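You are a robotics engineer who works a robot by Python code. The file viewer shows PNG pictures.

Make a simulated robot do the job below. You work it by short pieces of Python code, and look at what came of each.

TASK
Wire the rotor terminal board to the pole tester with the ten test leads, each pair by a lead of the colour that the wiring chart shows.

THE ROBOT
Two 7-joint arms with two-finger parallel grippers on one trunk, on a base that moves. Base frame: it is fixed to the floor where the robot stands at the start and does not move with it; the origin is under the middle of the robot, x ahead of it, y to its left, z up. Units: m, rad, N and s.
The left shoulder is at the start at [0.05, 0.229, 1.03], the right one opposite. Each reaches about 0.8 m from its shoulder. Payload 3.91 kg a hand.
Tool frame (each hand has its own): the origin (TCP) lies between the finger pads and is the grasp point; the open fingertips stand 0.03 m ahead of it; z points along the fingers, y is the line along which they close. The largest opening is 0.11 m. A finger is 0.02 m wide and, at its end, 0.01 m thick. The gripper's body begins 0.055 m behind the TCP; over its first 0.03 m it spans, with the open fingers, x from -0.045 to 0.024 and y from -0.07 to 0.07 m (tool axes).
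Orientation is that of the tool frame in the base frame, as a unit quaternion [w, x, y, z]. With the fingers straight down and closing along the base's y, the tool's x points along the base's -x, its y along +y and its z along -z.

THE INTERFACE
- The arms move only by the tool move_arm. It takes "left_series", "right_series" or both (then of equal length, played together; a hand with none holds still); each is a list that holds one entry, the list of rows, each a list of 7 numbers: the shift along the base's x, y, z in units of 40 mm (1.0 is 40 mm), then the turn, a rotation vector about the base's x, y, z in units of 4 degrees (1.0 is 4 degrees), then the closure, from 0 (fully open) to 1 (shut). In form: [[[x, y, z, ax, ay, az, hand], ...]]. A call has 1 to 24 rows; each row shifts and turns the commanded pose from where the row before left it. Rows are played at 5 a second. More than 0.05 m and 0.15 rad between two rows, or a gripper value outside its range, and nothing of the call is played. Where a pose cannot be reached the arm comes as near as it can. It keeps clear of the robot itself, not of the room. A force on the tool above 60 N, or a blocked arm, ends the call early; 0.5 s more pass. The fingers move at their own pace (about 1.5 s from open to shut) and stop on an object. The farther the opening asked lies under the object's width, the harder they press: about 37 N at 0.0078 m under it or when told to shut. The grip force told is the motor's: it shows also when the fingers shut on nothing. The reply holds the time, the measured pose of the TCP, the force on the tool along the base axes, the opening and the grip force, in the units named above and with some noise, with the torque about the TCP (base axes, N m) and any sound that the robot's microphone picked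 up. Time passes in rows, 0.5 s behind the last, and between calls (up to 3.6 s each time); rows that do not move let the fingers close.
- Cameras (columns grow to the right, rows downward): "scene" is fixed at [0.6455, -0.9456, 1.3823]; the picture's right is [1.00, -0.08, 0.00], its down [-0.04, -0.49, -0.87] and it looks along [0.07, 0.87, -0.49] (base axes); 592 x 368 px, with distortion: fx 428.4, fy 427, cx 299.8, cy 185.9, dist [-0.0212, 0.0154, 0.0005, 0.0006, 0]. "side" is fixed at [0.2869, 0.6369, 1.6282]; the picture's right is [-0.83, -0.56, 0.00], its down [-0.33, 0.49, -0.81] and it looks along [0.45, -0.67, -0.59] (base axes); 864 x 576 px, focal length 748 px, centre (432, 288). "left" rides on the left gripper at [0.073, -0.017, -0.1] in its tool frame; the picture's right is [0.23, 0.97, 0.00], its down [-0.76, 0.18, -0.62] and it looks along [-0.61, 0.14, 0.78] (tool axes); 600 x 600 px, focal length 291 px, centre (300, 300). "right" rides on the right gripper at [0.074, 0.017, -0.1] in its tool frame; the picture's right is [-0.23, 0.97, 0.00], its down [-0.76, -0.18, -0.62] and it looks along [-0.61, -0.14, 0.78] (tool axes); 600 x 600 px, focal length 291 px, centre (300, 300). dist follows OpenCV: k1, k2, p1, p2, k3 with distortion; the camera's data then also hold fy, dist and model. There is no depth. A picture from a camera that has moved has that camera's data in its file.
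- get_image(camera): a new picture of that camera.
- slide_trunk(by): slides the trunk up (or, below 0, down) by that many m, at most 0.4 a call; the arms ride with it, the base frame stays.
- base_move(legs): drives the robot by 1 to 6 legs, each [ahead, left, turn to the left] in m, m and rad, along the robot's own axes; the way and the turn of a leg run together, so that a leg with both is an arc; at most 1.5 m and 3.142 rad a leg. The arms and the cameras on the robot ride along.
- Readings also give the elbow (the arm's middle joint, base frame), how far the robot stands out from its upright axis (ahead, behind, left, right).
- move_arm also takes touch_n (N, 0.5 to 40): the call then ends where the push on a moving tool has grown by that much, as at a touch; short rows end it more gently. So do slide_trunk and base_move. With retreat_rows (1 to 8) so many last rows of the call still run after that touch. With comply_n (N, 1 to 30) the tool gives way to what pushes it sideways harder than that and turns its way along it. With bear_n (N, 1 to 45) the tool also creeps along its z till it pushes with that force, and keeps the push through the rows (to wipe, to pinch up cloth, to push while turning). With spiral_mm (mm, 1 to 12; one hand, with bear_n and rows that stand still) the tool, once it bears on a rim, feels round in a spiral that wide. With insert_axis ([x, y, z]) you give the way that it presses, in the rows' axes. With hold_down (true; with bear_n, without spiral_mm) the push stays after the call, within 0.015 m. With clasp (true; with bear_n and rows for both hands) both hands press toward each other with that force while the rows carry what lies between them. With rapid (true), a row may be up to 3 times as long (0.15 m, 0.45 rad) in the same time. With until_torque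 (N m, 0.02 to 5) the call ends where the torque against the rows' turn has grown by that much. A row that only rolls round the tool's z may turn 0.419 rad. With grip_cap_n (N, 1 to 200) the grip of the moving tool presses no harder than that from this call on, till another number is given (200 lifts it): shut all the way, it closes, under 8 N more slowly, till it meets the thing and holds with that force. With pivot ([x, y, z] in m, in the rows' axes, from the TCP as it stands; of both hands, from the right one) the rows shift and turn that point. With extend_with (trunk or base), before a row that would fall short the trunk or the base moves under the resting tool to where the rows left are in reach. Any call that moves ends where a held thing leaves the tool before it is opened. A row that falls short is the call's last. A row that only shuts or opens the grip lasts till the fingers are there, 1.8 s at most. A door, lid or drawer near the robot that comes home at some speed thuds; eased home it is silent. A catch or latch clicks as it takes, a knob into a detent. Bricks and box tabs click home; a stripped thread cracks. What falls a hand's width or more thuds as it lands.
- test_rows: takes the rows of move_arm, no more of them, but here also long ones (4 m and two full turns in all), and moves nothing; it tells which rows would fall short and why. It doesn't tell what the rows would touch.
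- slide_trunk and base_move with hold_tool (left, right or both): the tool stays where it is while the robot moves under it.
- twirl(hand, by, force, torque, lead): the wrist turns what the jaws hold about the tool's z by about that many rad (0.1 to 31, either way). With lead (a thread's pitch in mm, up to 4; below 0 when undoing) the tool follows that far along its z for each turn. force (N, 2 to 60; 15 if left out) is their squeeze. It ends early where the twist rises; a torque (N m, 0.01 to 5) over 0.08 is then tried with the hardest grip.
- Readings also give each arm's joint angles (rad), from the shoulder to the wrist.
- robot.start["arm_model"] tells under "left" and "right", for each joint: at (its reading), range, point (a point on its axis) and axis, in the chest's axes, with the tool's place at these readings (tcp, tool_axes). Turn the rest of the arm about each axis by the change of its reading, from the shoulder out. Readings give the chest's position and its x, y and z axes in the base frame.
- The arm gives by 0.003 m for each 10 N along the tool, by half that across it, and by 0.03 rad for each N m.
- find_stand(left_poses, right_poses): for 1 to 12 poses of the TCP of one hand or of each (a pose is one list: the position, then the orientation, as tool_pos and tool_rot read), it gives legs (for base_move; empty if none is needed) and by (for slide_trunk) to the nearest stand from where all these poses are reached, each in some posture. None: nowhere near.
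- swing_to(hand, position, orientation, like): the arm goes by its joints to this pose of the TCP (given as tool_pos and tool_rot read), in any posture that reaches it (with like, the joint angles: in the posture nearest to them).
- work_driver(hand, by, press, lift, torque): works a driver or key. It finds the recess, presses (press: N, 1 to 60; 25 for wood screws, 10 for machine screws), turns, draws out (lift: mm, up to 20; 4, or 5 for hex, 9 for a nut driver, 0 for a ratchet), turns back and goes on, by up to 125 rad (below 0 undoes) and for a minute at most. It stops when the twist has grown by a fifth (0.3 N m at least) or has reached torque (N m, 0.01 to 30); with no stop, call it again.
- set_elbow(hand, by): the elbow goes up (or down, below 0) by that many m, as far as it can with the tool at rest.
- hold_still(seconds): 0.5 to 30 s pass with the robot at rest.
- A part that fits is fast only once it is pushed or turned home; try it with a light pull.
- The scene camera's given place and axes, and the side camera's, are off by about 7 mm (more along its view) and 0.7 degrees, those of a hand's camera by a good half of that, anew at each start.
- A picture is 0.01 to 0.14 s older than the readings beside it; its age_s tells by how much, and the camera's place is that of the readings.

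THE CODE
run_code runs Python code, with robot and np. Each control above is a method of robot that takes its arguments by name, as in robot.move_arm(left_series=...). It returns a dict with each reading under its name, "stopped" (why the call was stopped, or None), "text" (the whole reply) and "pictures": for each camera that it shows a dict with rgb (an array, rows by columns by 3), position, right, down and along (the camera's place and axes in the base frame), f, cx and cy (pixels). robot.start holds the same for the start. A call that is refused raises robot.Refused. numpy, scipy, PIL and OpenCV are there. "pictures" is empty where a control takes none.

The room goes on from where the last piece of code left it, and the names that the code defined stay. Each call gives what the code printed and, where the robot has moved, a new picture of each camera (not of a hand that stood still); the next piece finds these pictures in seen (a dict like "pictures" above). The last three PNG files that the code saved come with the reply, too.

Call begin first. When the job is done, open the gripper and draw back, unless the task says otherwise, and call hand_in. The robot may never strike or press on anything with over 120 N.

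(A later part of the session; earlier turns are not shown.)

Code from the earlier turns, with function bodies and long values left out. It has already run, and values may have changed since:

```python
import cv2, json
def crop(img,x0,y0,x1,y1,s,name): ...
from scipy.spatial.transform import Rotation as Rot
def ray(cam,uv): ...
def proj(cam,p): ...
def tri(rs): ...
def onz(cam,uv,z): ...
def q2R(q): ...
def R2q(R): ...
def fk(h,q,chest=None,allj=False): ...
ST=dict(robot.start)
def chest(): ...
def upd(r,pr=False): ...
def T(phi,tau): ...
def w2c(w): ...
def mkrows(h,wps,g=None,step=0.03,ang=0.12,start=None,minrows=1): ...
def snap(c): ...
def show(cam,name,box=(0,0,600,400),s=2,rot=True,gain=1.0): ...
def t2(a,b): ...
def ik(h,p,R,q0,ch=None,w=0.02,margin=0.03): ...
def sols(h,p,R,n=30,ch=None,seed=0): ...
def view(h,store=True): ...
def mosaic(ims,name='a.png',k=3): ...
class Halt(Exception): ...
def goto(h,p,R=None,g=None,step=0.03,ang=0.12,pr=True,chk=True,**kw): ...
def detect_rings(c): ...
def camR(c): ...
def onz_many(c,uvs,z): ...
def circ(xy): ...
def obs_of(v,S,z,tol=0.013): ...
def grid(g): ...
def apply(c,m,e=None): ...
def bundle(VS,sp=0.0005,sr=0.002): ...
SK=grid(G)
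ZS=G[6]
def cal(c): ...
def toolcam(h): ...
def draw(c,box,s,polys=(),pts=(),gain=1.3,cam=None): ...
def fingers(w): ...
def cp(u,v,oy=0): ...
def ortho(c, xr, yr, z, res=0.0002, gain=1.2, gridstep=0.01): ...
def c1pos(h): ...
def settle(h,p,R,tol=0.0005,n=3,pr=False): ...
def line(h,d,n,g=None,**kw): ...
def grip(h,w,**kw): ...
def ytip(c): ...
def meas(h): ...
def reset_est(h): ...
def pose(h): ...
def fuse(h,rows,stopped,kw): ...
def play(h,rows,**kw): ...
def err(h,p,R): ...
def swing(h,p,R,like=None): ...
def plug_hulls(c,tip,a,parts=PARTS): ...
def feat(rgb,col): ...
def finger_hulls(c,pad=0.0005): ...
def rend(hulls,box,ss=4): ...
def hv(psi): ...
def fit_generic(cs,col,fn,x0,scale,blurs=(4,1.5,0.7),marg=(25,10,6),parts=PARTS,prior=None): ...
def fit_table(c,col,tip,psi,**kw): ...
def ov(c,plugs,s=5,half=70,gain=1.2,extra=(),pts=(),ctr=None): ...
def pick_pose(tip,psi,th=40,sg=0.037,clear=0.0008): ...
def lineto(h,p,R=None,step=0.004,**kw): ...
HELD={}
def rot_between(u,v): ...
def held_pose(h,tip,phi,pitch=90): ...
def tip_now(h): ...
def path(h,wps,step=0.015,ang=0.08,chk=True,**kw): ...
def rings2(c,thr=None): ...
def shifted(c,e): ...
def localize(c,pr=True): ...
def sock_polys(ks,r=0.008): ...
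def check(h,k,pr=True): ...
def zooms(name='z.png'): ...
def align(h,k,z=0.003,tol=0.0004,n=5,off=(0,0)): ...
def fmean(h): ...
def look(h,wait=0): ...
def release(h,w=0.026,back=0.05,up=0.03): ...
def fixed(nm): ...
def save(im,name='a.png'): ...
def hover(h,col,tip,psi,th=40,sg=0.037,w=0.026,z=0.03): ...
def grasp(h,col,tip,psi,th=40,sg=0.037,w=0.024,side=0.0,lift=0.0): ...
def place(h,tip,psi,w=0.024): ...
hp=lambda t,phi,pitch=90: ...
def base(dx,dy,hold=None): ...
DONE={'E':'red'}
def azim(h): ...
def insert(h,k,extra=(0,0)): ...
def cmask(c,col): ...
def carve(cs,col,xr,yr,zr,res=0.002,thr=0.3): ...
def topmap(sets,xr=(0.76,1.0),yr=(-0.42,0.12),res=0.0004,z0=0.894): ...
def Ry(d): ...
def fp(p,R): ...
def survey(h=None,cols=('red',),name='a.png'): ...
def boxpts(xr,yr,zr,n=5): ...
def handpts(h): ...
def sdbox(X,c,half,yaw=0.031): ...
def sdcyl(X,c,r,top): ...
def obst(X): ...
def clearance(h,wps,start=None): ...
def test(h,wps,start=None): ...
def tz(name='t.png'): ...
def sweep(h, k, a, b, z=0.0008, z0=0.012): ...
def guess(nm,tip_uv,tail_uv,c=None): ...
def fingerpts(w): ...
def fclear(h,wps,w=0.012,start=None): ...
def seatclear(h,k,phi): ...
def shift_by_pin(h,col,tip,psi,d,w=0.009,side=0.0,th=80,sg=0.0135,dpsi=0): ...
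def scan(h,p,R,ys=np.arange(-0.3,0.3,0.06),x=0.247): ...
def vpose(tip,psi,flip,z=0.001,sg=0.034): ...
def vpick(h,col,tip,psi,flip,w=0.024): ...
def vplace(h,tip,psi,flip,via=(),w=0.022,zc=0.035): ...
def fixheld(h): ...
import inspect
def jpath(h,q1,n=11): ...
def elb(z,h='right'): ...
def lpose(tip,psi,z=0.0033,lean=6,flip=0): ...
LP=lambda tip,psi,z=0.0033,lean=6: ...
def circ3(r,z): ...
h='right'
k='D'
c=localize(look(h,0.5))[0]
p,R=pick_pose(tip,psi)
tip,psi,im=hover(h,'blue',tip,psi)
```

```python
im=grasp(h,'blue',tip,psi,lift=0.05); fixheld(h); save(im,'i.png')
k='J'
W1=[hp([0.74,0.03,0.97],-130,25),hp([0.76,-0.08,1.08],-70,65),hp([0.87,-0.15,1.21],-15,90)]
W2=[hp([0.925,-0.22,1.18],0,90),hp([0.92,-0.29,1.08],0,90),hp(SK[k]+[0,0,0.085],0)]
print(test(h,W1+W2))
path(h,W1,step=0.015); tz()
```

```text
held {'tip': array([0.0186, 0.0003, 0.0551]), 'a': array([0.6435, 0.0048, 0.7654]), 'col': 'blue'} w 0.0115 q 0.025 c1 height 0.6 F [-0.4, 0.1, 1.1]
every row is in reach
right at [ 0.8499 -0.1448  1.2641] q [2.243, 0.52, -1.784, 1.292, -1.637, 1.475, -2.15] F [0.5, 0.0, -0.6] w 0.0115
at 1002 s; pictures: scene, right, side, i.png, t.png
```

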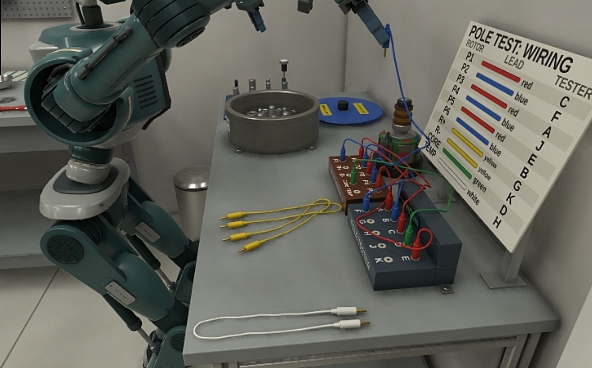

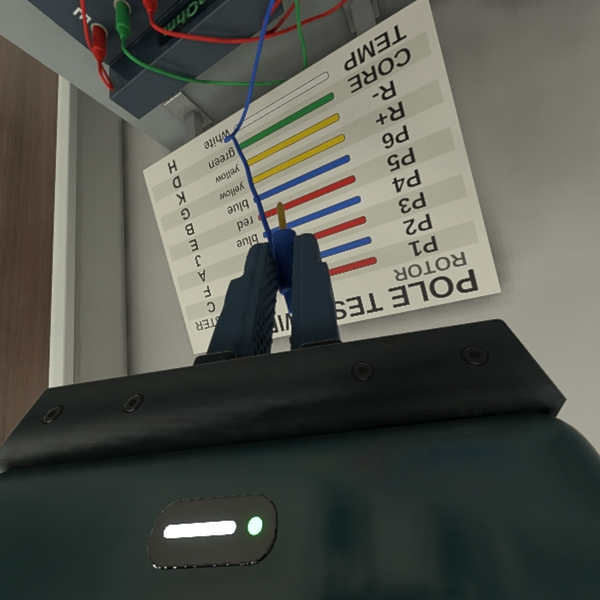

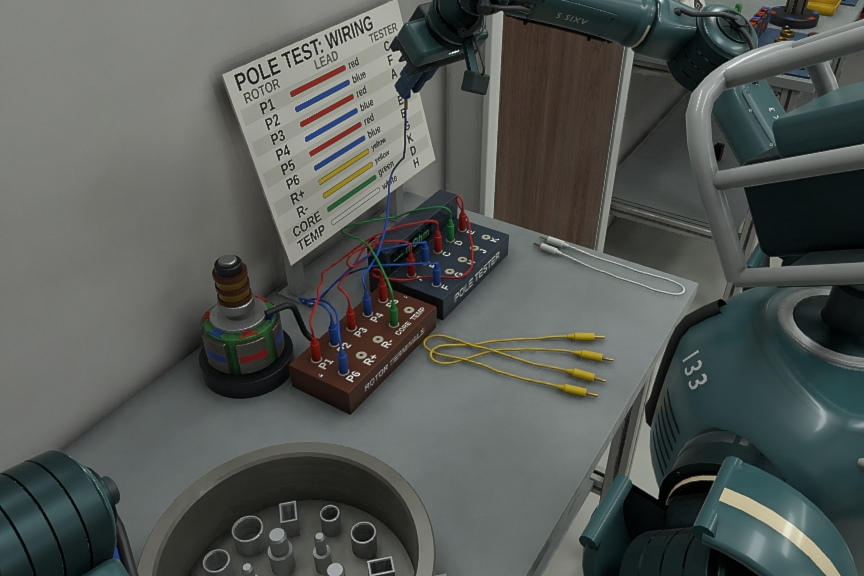

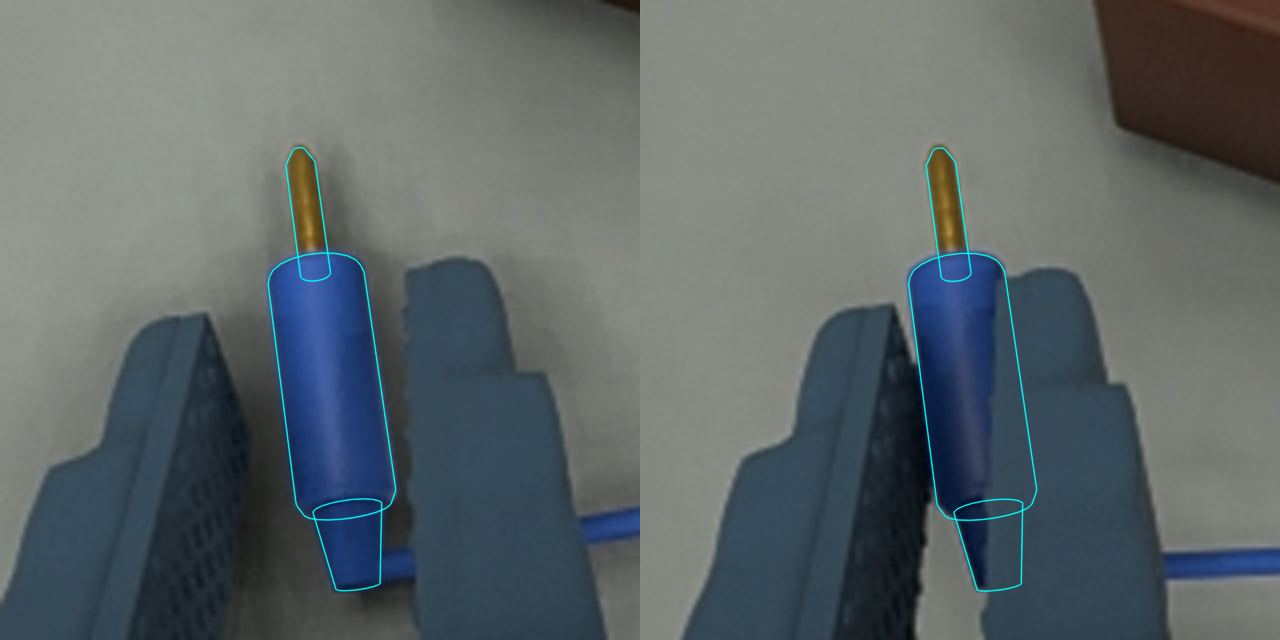

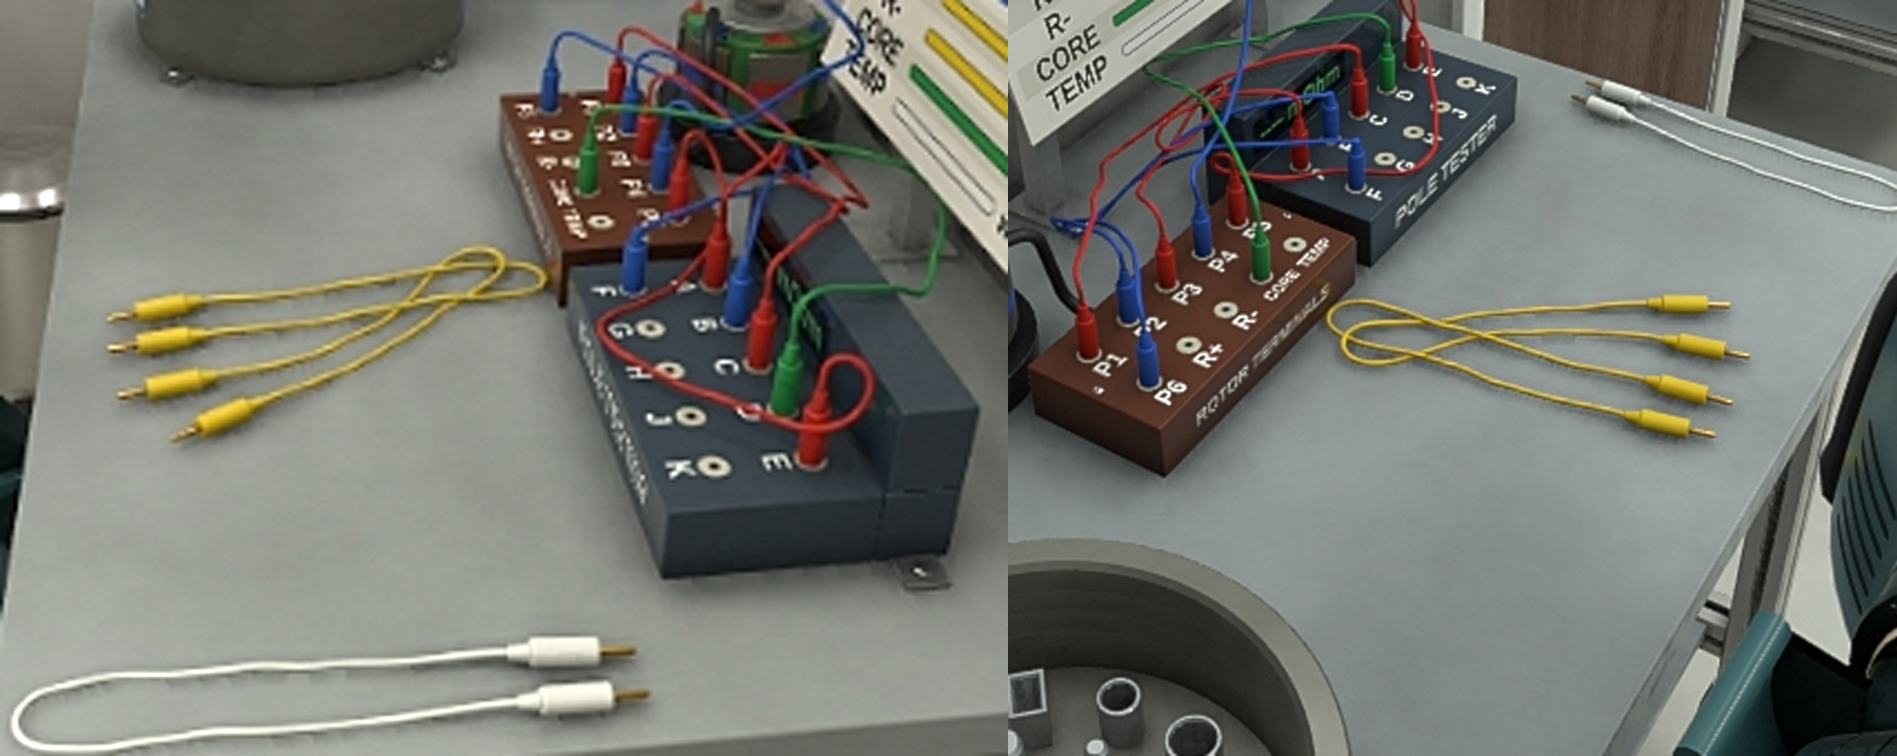

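```python
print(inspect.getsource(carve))
path(h,W2,step=0.012); V=[localize(look(h,0.3))[0]]
path(h,[hp(SK[k]+[-0.014,-0.011,0.04],0)],step=0.008); V.append(localize(look(h,0.3))[0])
V+= [fixed('scene'),fixed('side')]
zooms()
```

```text
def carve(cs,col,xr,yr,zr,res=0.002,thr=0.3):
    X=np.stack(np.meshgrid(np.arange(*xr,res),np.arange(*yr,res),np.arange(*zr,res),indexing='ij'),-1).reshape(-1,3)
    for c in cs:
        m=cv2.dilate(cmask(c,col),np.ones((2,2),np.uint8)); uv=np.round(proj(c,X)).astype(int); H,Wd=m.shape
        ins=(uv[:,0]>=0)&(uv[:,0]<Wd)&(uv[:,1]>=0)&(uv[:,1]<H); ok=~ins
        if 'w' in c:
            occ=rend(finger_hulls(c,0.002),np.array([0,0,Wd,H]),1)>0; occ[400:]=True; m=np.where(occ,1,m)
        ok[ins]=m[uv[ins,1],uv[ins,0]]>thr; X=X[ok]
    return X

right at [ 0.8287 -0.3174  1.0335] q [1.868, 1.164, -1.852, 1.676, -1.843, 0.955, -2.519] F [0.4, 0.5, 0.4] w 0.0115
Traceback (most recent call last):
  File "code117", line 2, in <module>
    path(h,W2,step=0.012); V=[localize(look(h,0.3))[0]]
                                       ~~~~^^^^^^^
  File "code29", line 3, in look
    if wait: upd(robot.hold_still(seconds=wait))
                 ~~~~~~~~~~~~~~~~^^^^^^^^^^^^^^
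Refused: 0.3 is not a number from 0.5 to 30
at 1009 s; pictures: scene, right, side
```

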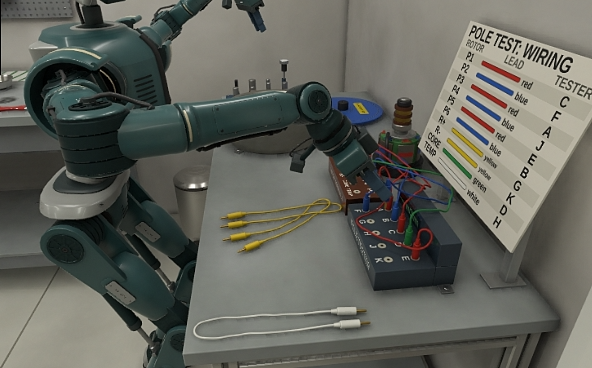

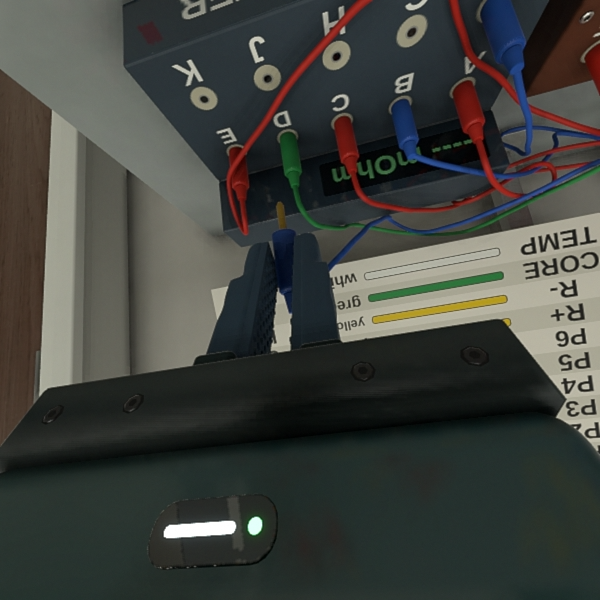

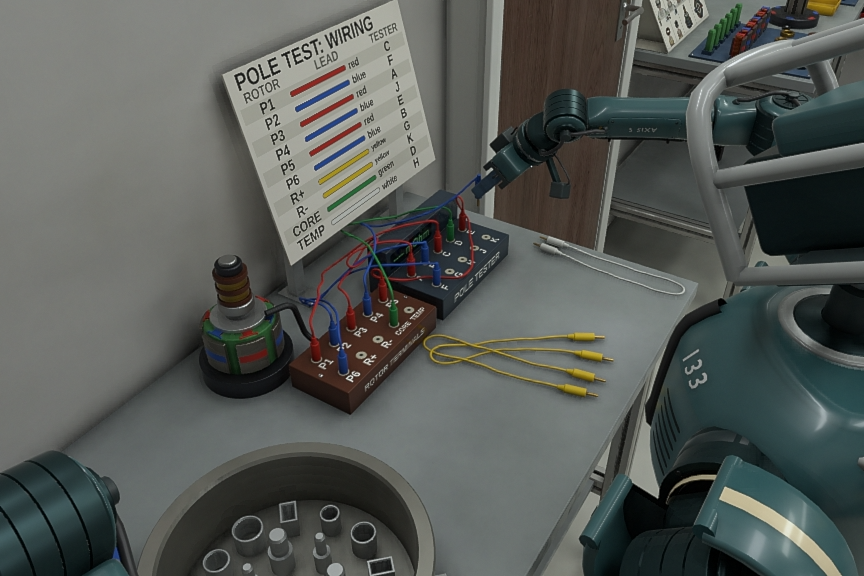

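```python
def near(V,col,k,r=0.045,zmax=0.04,pr=True):
    s=SK[k]; X=carve(V,col,(s[0]-r,s[0]+0.035),(s[1]-r,s[1]+r+0.02),(ZS+0.001,ZS+zmax),res=0.001,thr=0.4)
    if not len(X): print('none'); return X
    if pr:
        for y0 in np.arange(-r,r+0.02,0.008):
            m=(X[:,1]-s[1]>=y0)&(X[:,1]-s[1]<y0+0.002)
            if m.any(): print('  ',((np.median(X[m],0)-s)*1000).round(0),m.sum(),(np.ptp(X[m],axis=0)*1000).round(0))
    for kk in SK:
        if kk not in DONE and np.linalg.norm(SK[kk]-s)<0.06:
            d=np.linalg.norm(X[:,:2]-SK[kk][:2],axis=1); print(kk,'gap to cable surface mm',round(np.percentile(d,1)*1000,1))
    return X
V=[localize(look(h,0.5))[0],fixed('scene'),fixed('side')]
X=near(V,'red','J')
```

```text
loc ['G', 'H', 'J', 'K'] d mm [-0.7 -1.7 -0.1] deg [-0.07  0.01  0.01] rms px 0.11
   [ 34. -36.  22.] 50 [5. 1. 8.]
   [ 28. -29.  22.] 48 [6. 1. 6.]
   [ 22. -20.  21.] 61 [6. 1. 8.]
   [ 17. -12.  17.] 41 [5. 1. 7.]
   [11. -4. 16.] 65 [8. 1. 8.]
   [ 4.  4. 14.] 77 [8. 1. 8.]
   [-2. 11. 12.] 63 [6. 1. 8.]
   [-8. 19. 10.] 61 [6. 1. 9.]
   [-13.  28.  10.] 70 [ 8.  1. 11.]
   [-18.  35.  10.] 95 [ 8.  1. 13.]
   [-24.  43.  10.] 84 [ 8.  1. 10.]
   [-30.  52.   8.] 115 [ 8.  1. 16.]
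   [-33.  59.   8.] 176 [11.  1. 18.]
H gap to cable surface mm 15.9
J gap to cable surface mm 4.1
K gap to cable surface mm 28.0
at 1010 s; pictures: scene, side
```

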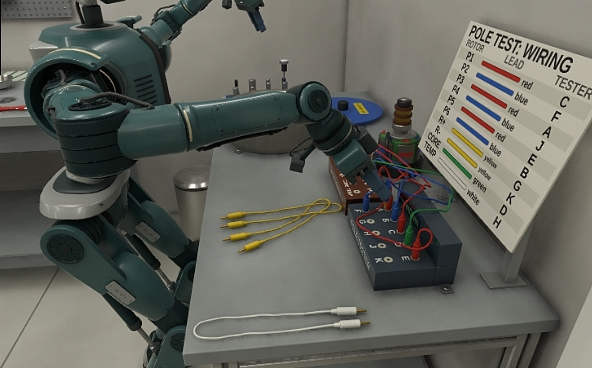

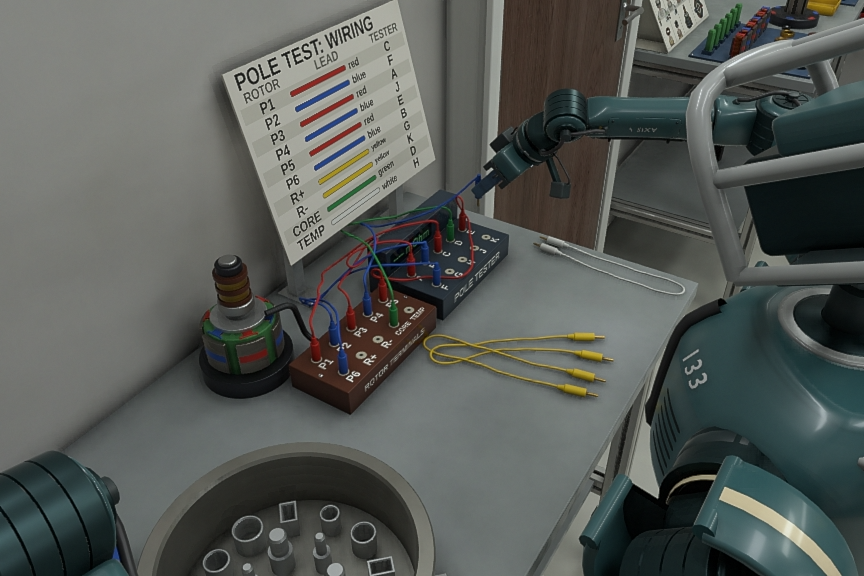

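```python
path(h,[hp(SK[k]+[-0.006,-0.005,0.03],0),hp(SK[k]+[-0.006,-0.005,0.010],0)],step=0.006,touch_n=4)
sweep(h,k,(-0.006,-0.005),(0.014,0.013))
V=[localize(look(h,0.5))[0],fixed('scene')]; X=near(V,'red','J',zmax=0.03); zooms()
```

```text
right at [ 0.8248 -0.3214  0.9583] q [1.761, 1.169, -1.944, 1.684, -1.97, 0.785, -2.419] F [0.5, -0.3, -1.3] w 0.0115
  sweep start [-4.6 -3.9  1.4] [-0.2, 0.2, -1.0]
  sweep end [12.6 13.   1.1] [-0.4, -0.2, 0.9]
loc ['G', 'K'] d mm [-0.6 -1.2 -0.5] deg [-0.06  0.    0.02] rms px 0.04
   [ 31. -44.  28.] 101 [14.  1.  6.]
   [ 27. -36.  26.] 215 [19.  1. 11.]
   [ 23. -28.  24.] 339 [30.  1. 16.]
   [ 20. -20.  21.] 400 [32.  1. 20.]
   [ 19. -13.  17.] 289 [29.  1. 16.]
   [32. -4.  9.] 17 [7. 1. 3.]
   [33.  4. 29.] 29 [4. 1. 2.]
   [17. 12. 25.] 159 [67.  1. 29.]
   [-24.  20.  24.] 176 [75.  1. 13.]
   [-26.  27.  19.] 184 [28.  1. 19.]
   [-24.  36.  14.] 192 [31.  1. 21.]
   [-24.  44.  10.] 228 [31.  1. 21.]
   [-26.  51.   8.] 197 [27.  1. 17.]
   [-30.  59.   8.] 148 [18.  1. 13.]
H gap to cable surface mm 11.9
J gap to cable surface mm 15.3
K gap to cable surface mm 16.2
at 1020 s; pictures: scene, right, side, i.png, z.png
```

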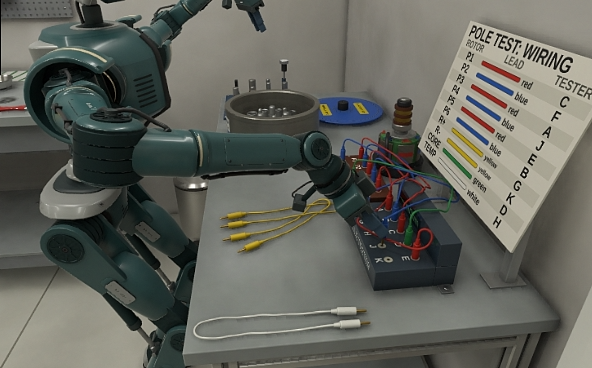

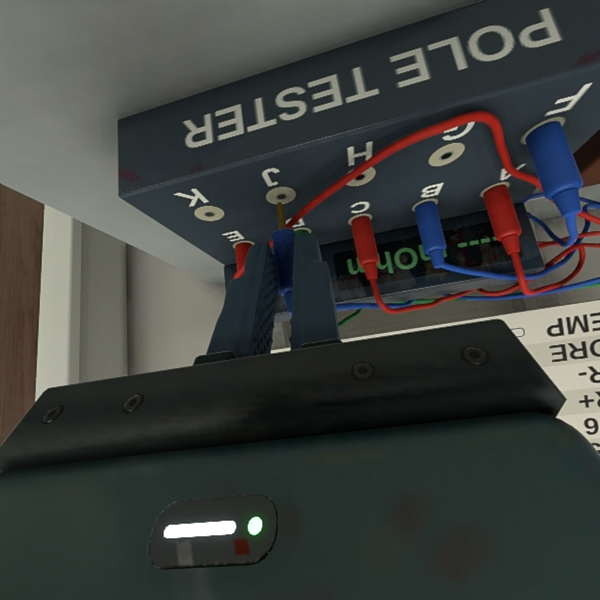

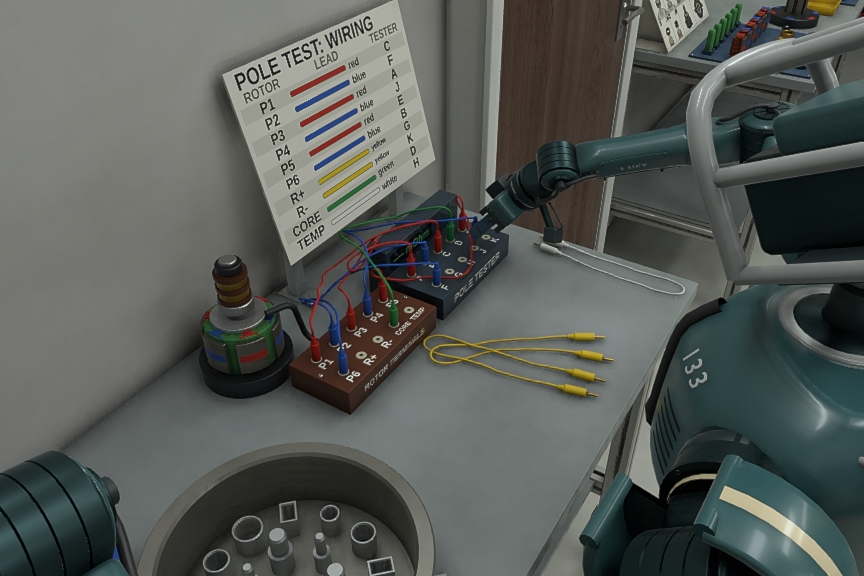

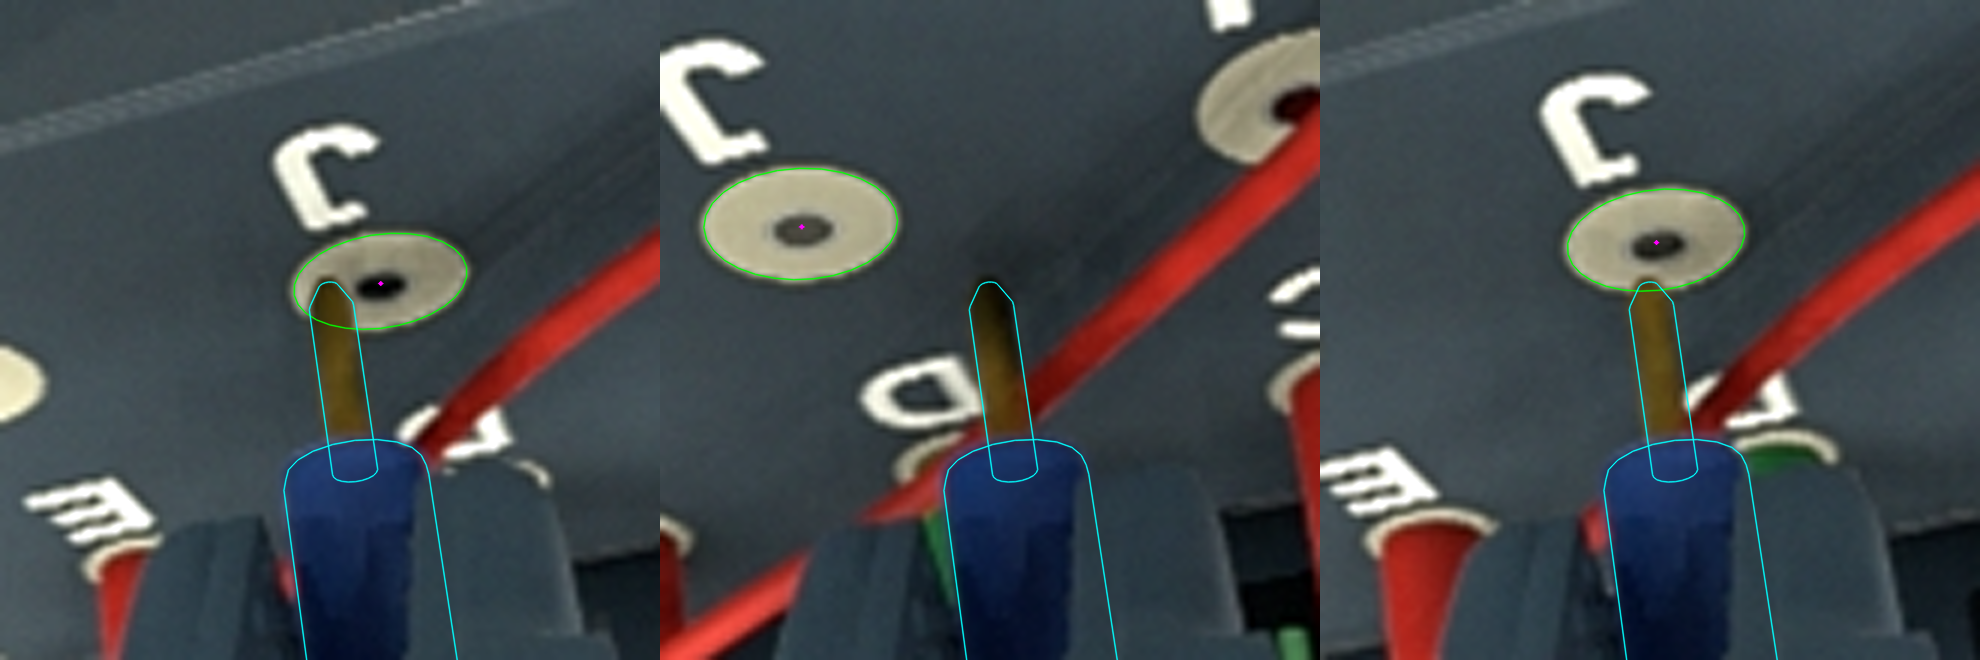

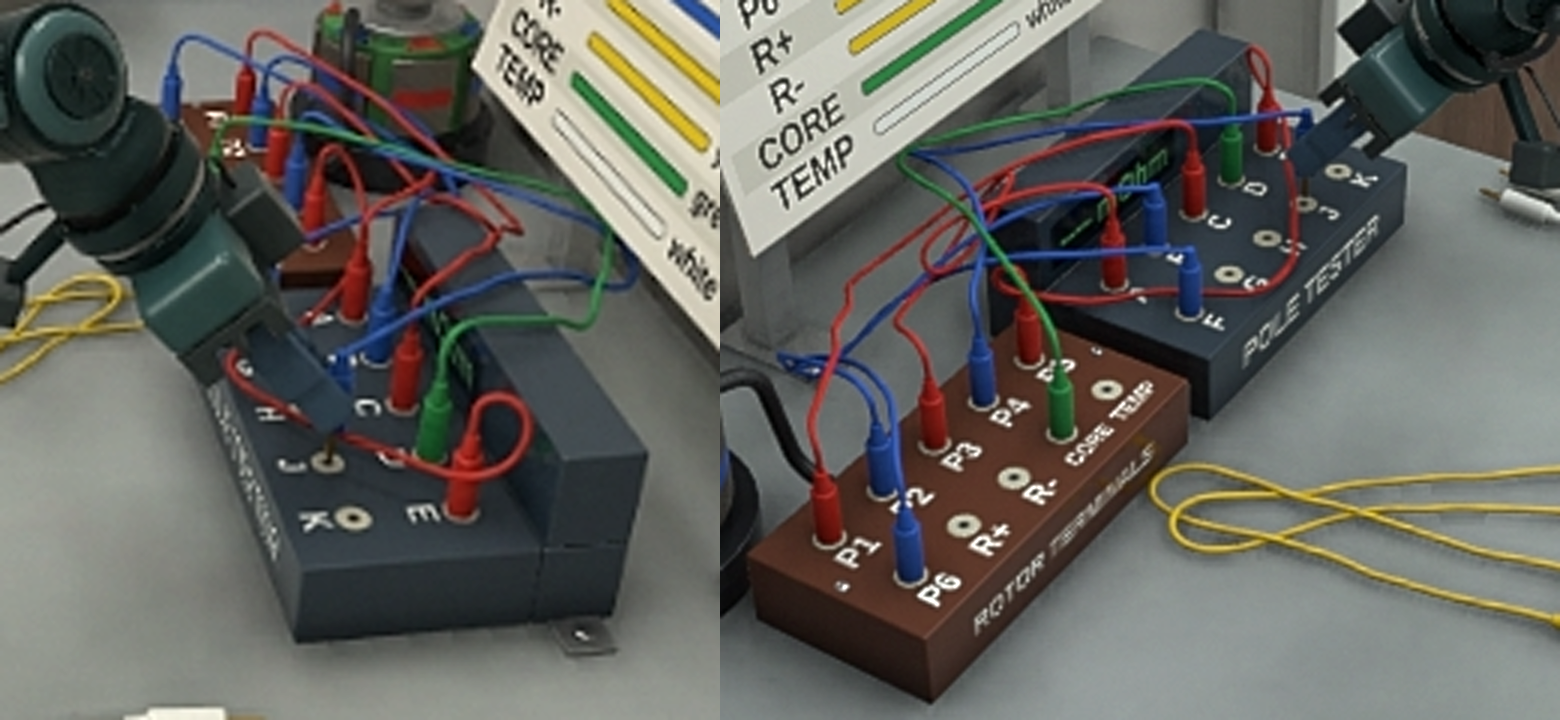

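```python
V=[localize(look(h))[0],fixed('scene'),fixed('side')]; X=near(V,'red','J',zmax=0.03)
line(h,[0,0,0.04],6)
V=[localize(look(h,0.5))[0],fixed('scene'),fixed('side')]; X=near(V,'red','J',zmax=0.03)
```

```text
loc ['G', 'K'] d mm [-0.6 -1.2 -0.5] deg [-0.06  0.    0.03] rms px 0.04
   [ 33. -36.  22.] 49 [5. 1. 7.]
   [ 28. -28.  21.] 85 [6. 1. 8.]
   [ 24. -21.  22.] 21 [6. 1. 4.]
   [ 17. -12.  15.] 3 [2. 1. 1.]
   [-14.  28.  11.] 1 [0. 0. 0.]
   [-17.  36.   9.] 34 [4. 1. 5.]
   [-23.  43.  10.] 48 [6. 1. 7.]
   [-27.  51.   8.] 37 [4. 1. 6.]
   [-31.  60.   8.] 52 [7. 1. 8.]
H gap to cable surface mm 15.6
J gap to cable surface mm 26.0
K gap to cable surface mm 27.6
loc ['G', 'J', 'K'] d mm [-0.4 -0.6  0.1] deg [-0.06  0.    0.02] rms px 0.09
   [ 33. -36.  22.] 49 [5. 1. 7.]
   [ 29. -28.  21.] 67 [6. 1. 8.]
   [ 23. -20.  20.] 60 [6. 1. 8.]
   [ 17. -12.  17.] 15 [4. 1. 7.]
   [12. -4. 16.] 59 [6. 1. 8.]
   [ 5.  3. 15.] 70 [8. 1. 8.]
   [-1. 11. 13.] 74 [6. 1. 9.]
   [-7. 19. 11.] 36 [4. 1. 6.]
   [-12.  28.  10.] 66 [ 8.  1. 10.]
   [-17.  36.  10.] 91 [ 8.  1. 10.]
   [-23.  43.  10.] 57 [6. 1. 9.]
   [-27.  51.  10.] 35 [ 5.  1. 10.]
   [-30.  59.   8.] 80 [ 9.  1. 13.]
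H gap to cable surface mm 14.1
J gap to cable surface mm 5.0
K gap to cable surface mm 28.3
at 1022 s; pictures: scene, right, side
```

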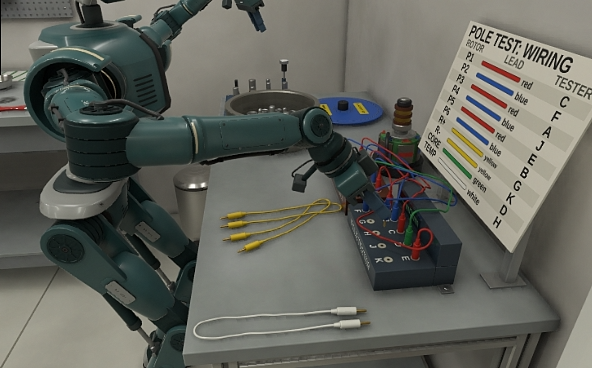

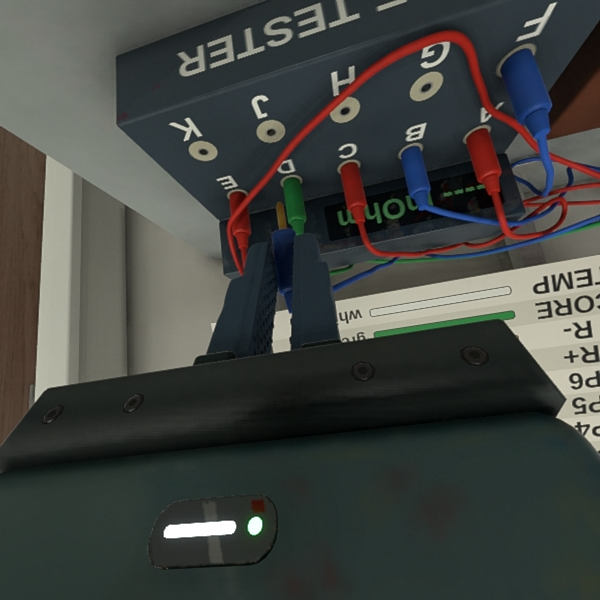

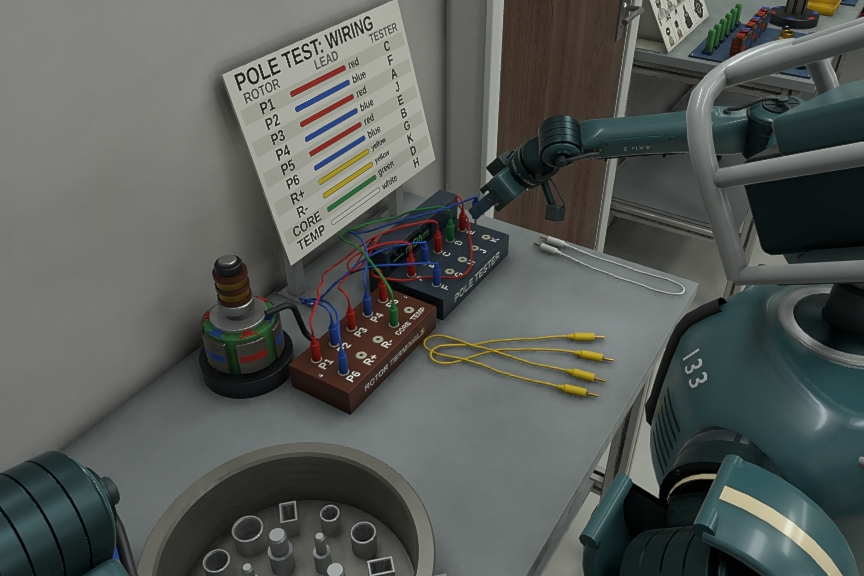

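```python
def leanpose(tip,phi,d,ang):
    p,R=hp(tip,phi); ax=np.cross([0,0,1.0],[d[0],d[1],0]); ax/=np.linalg.norm(ax)
    R2=Rot.from_rotvec(ax*np.radians(ang)).as_matrix()@R
    return np.array(tip)-R2@HELD[h]['tip'],R2
dl=np.array([-0.8,-0.6]); LA=7
path(h,[leanpose(SK[k]+[-0.004,-0.003,0.03],0,dl,LA),leanpose(SK[k]+[-0.002,-0.0015,0.008],0,dl,LA)],step=0.006,touch_n=4)
off=np.array([0.001,-0.0003])+dl*0.0004
c,t,a,im1=align(h,k,off=off,tol=0.0005,n=4); print(a)
r=line(h,a*0.0085,10,touch_n=4); print(r['stopped'])
c,t,a,im2=check(h,k); save(np.hstack([im1,im2]),'i.png'); zooms()
```

```text
right at [ 0.823  -0.3215  0.9536] q [1.695, 1.225, -1.918, 1.724, -2.066, 0.644, -2.323] F [-0.4, -0.2, 0.0] w 0.0115
  tip-target [-3.8 -0.5  4.7]
  tip-target [-0.  -0.1  0.5]
[ 0.0971  0.0736 -0.9925]
STOPPED: stopped in row 10 (right hand): the force on the tool changed by as much as was asked; the commanded pose now lies on the row's line, as far along as the tool got
stopped in row 10 (right hand): the force on the tool changed by as much as was asked; the commanded pose now lies on the row's line, as far along as the tool got
loc ['G', 'K'] d mm [-0.7  0.4 -0.7] deg [ 0.03  0.01 -0.01] rms px 0.03
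tip-socket mm [ 1.4  0.2 -3.3] axis [ 0.097  0.074 -0.993] F [0.5, -0.2, -0.9] w 0.0115
at 1028 s; pictures: scene, right, side, i.png, z.png
```

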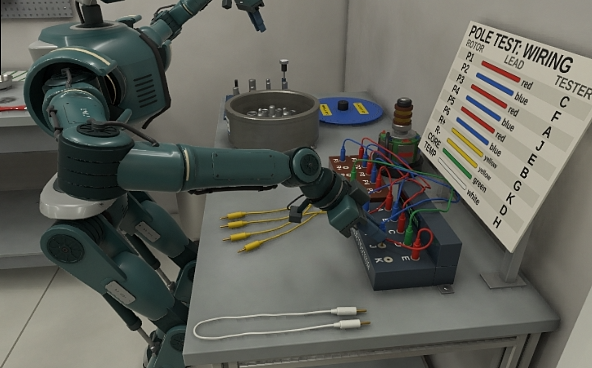

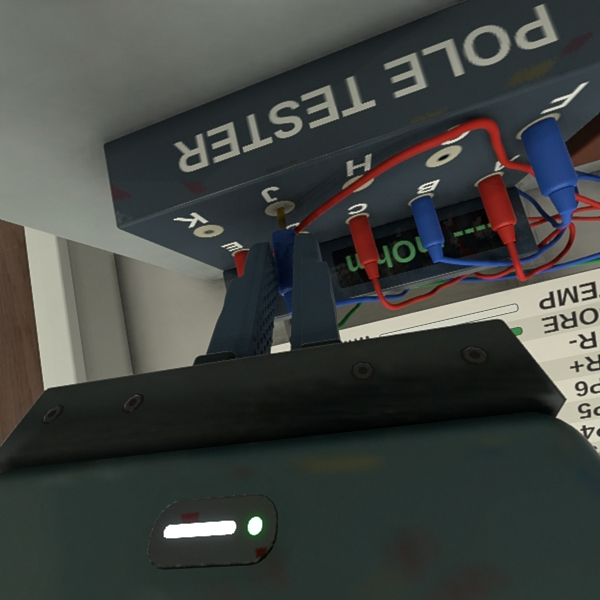

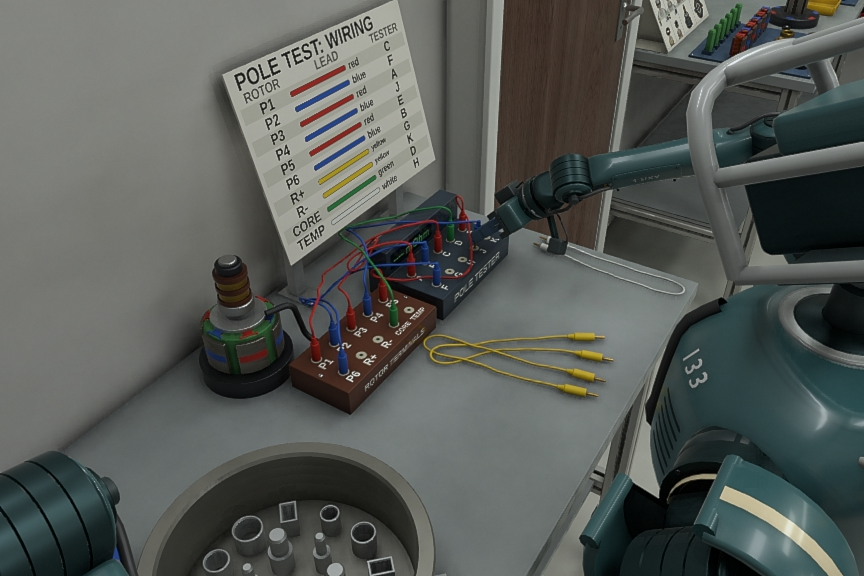

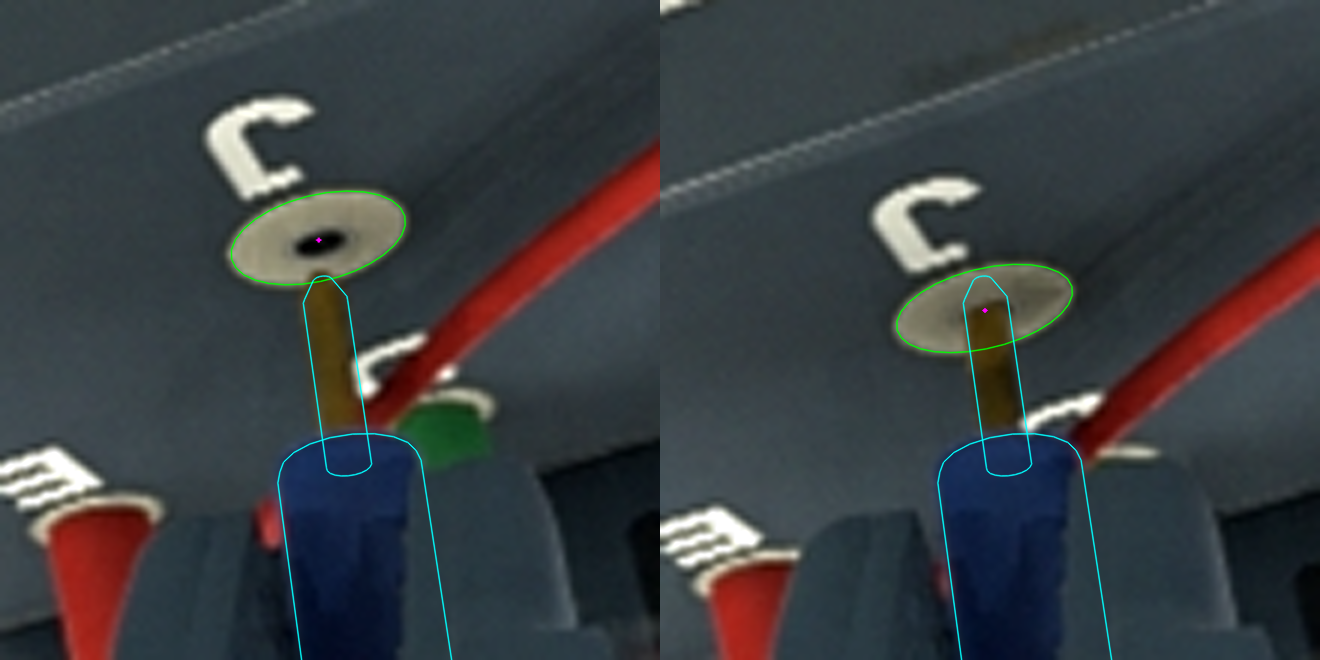

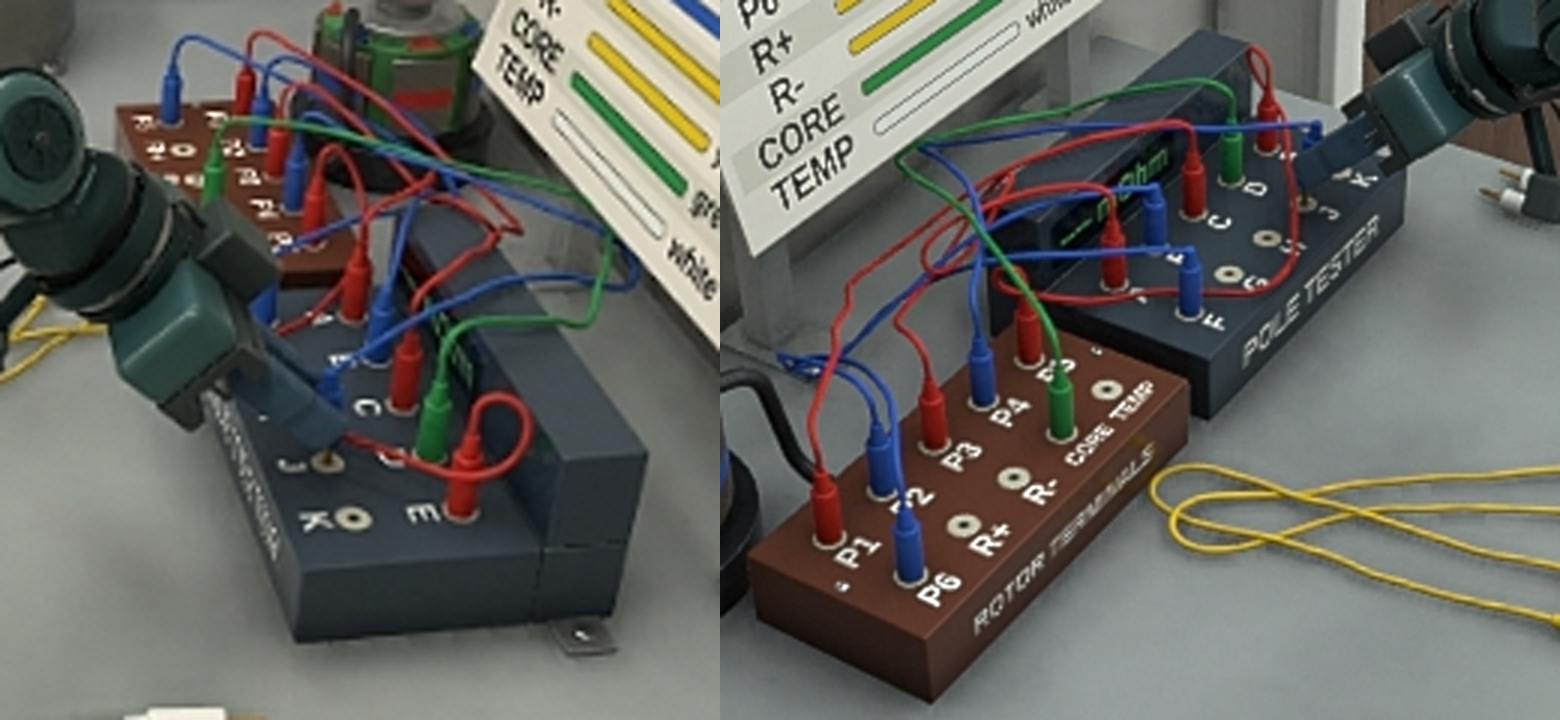

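```python
ims=[]
for ang,dz in ((6,0.002),(3,0.0012),(0,0.0012)):
    p,R=pose(h); t0=p+R@HELD[h]['tip']; a0=R@HELD[h]['a']
    _,R2=leanpose(t0,0,dl,ang); a2=R2@HELD[h]['a']; m=t0-a0*0.002   # turn about a point just under the mouth
    lineto(h,m+a2*(0.002+dz)-R2@HELD[h]['tip'],R2,step=0.001)
    c,t,a,im=check(h,k); ims.append(im)
    if np.linalg.norm(ST[h+'_force'])>10: break
save(np.hstack(ims),'i.png')
```

```text
loc ['G', 'K'] d mm [-1.4 -0.3  0.8] deg [-0.02  0.    0.01] rms px 0.03
tip-socket mm [ 1.4  0.1 -4.5] axis [ 0.085  0.062 -0.995] F [-1.7, -0.1, 2.0] w 0.0115
loc ['G', 'K'] d mm [-1.9  0.3 -0.3] deg [-0.01  0.01  0.01] rms px 0.02
tip-socket mm [ 1.3  0.1 -5.7] axis [ 0.042  0.034 -0.999] F [-1.0, 0.3, 3.6] w 0.0115
loc ['G', 'K'] d mm [ 0.4  0.1 -0.5] deg [-0.05 -0.    0.03] rms px 0.04
tip-socket mm [ 1.2  0.1 -6. ] axis [ 0.003  0.003 -1.   ] F [0.7, 1.4, 2.3] w 0.0115
at 1030 s; pictures: scene, right, side, i.png
```

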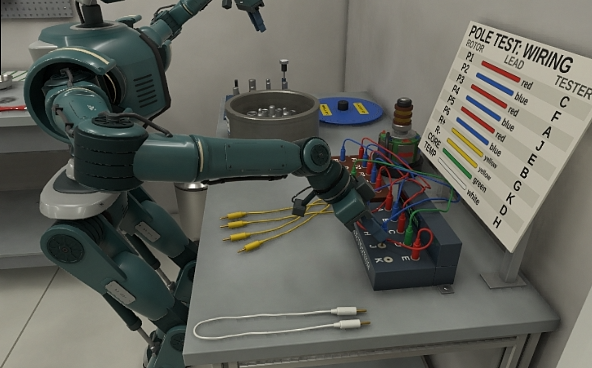

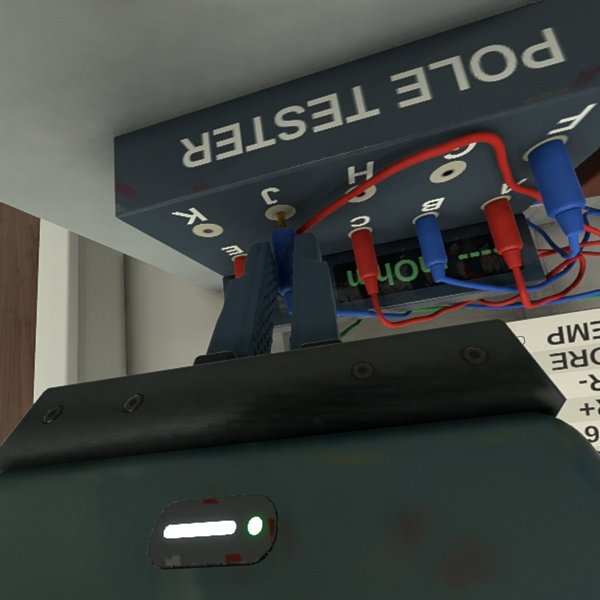

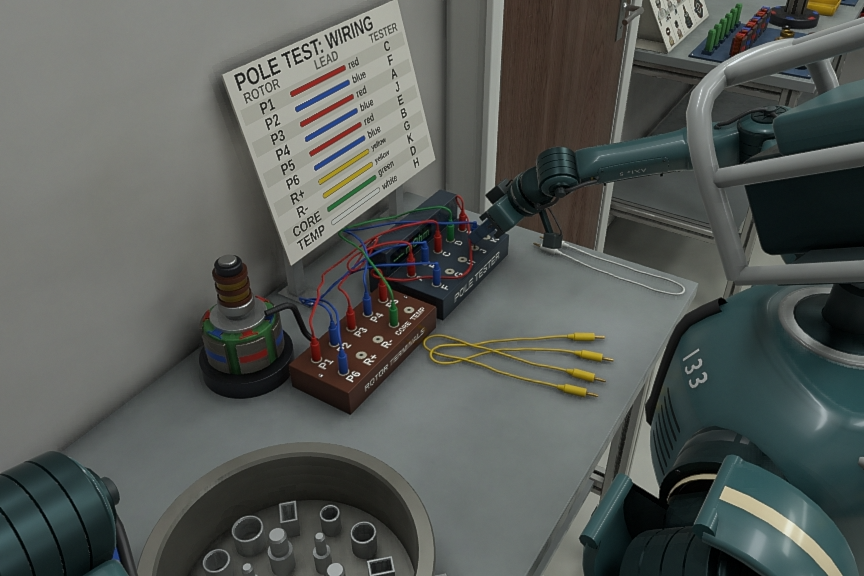

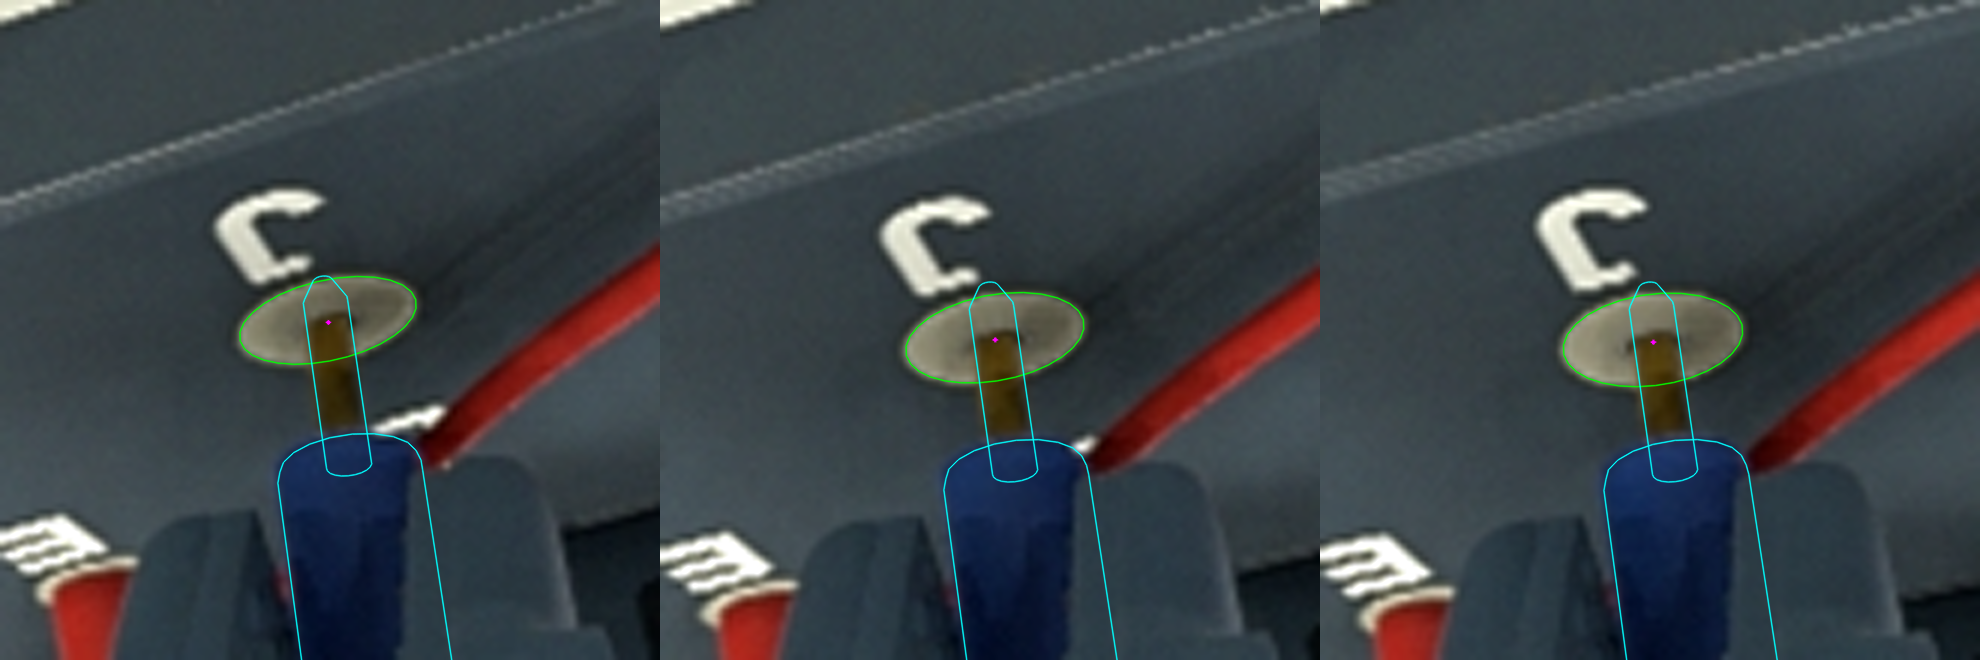

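```python
def home(h,k):
    snapped=False; ph=azim(h)
    for i in range(16):
        r=line(h,[0,0,-0.002],2); F=np.array(ST[h+'_force']); snapped|='snap' in r['text']
        if F[2]>14.5 or np.linalg.norm(F[:2])>8: break
    c,t,a,im3=check(h,k,False); d=t-SK[k]
    print('  end',(d*1000).round(1),'F',F,'snap',snapped,'steps',i+1); save(im3,'i.png')
    if not snapped or abs(d[2]+0.018)>0.0012: raise Halt('not seated?')
    DONE[k]=HELD[h]['col']
home(h,k)
```

```text
>> heard: snap
  end [  1.3   0.1 -18. ] F [-6.   0.1 17. ] snap True steps 11
at 1037 s; pictures: scene, right, side, i.png
```

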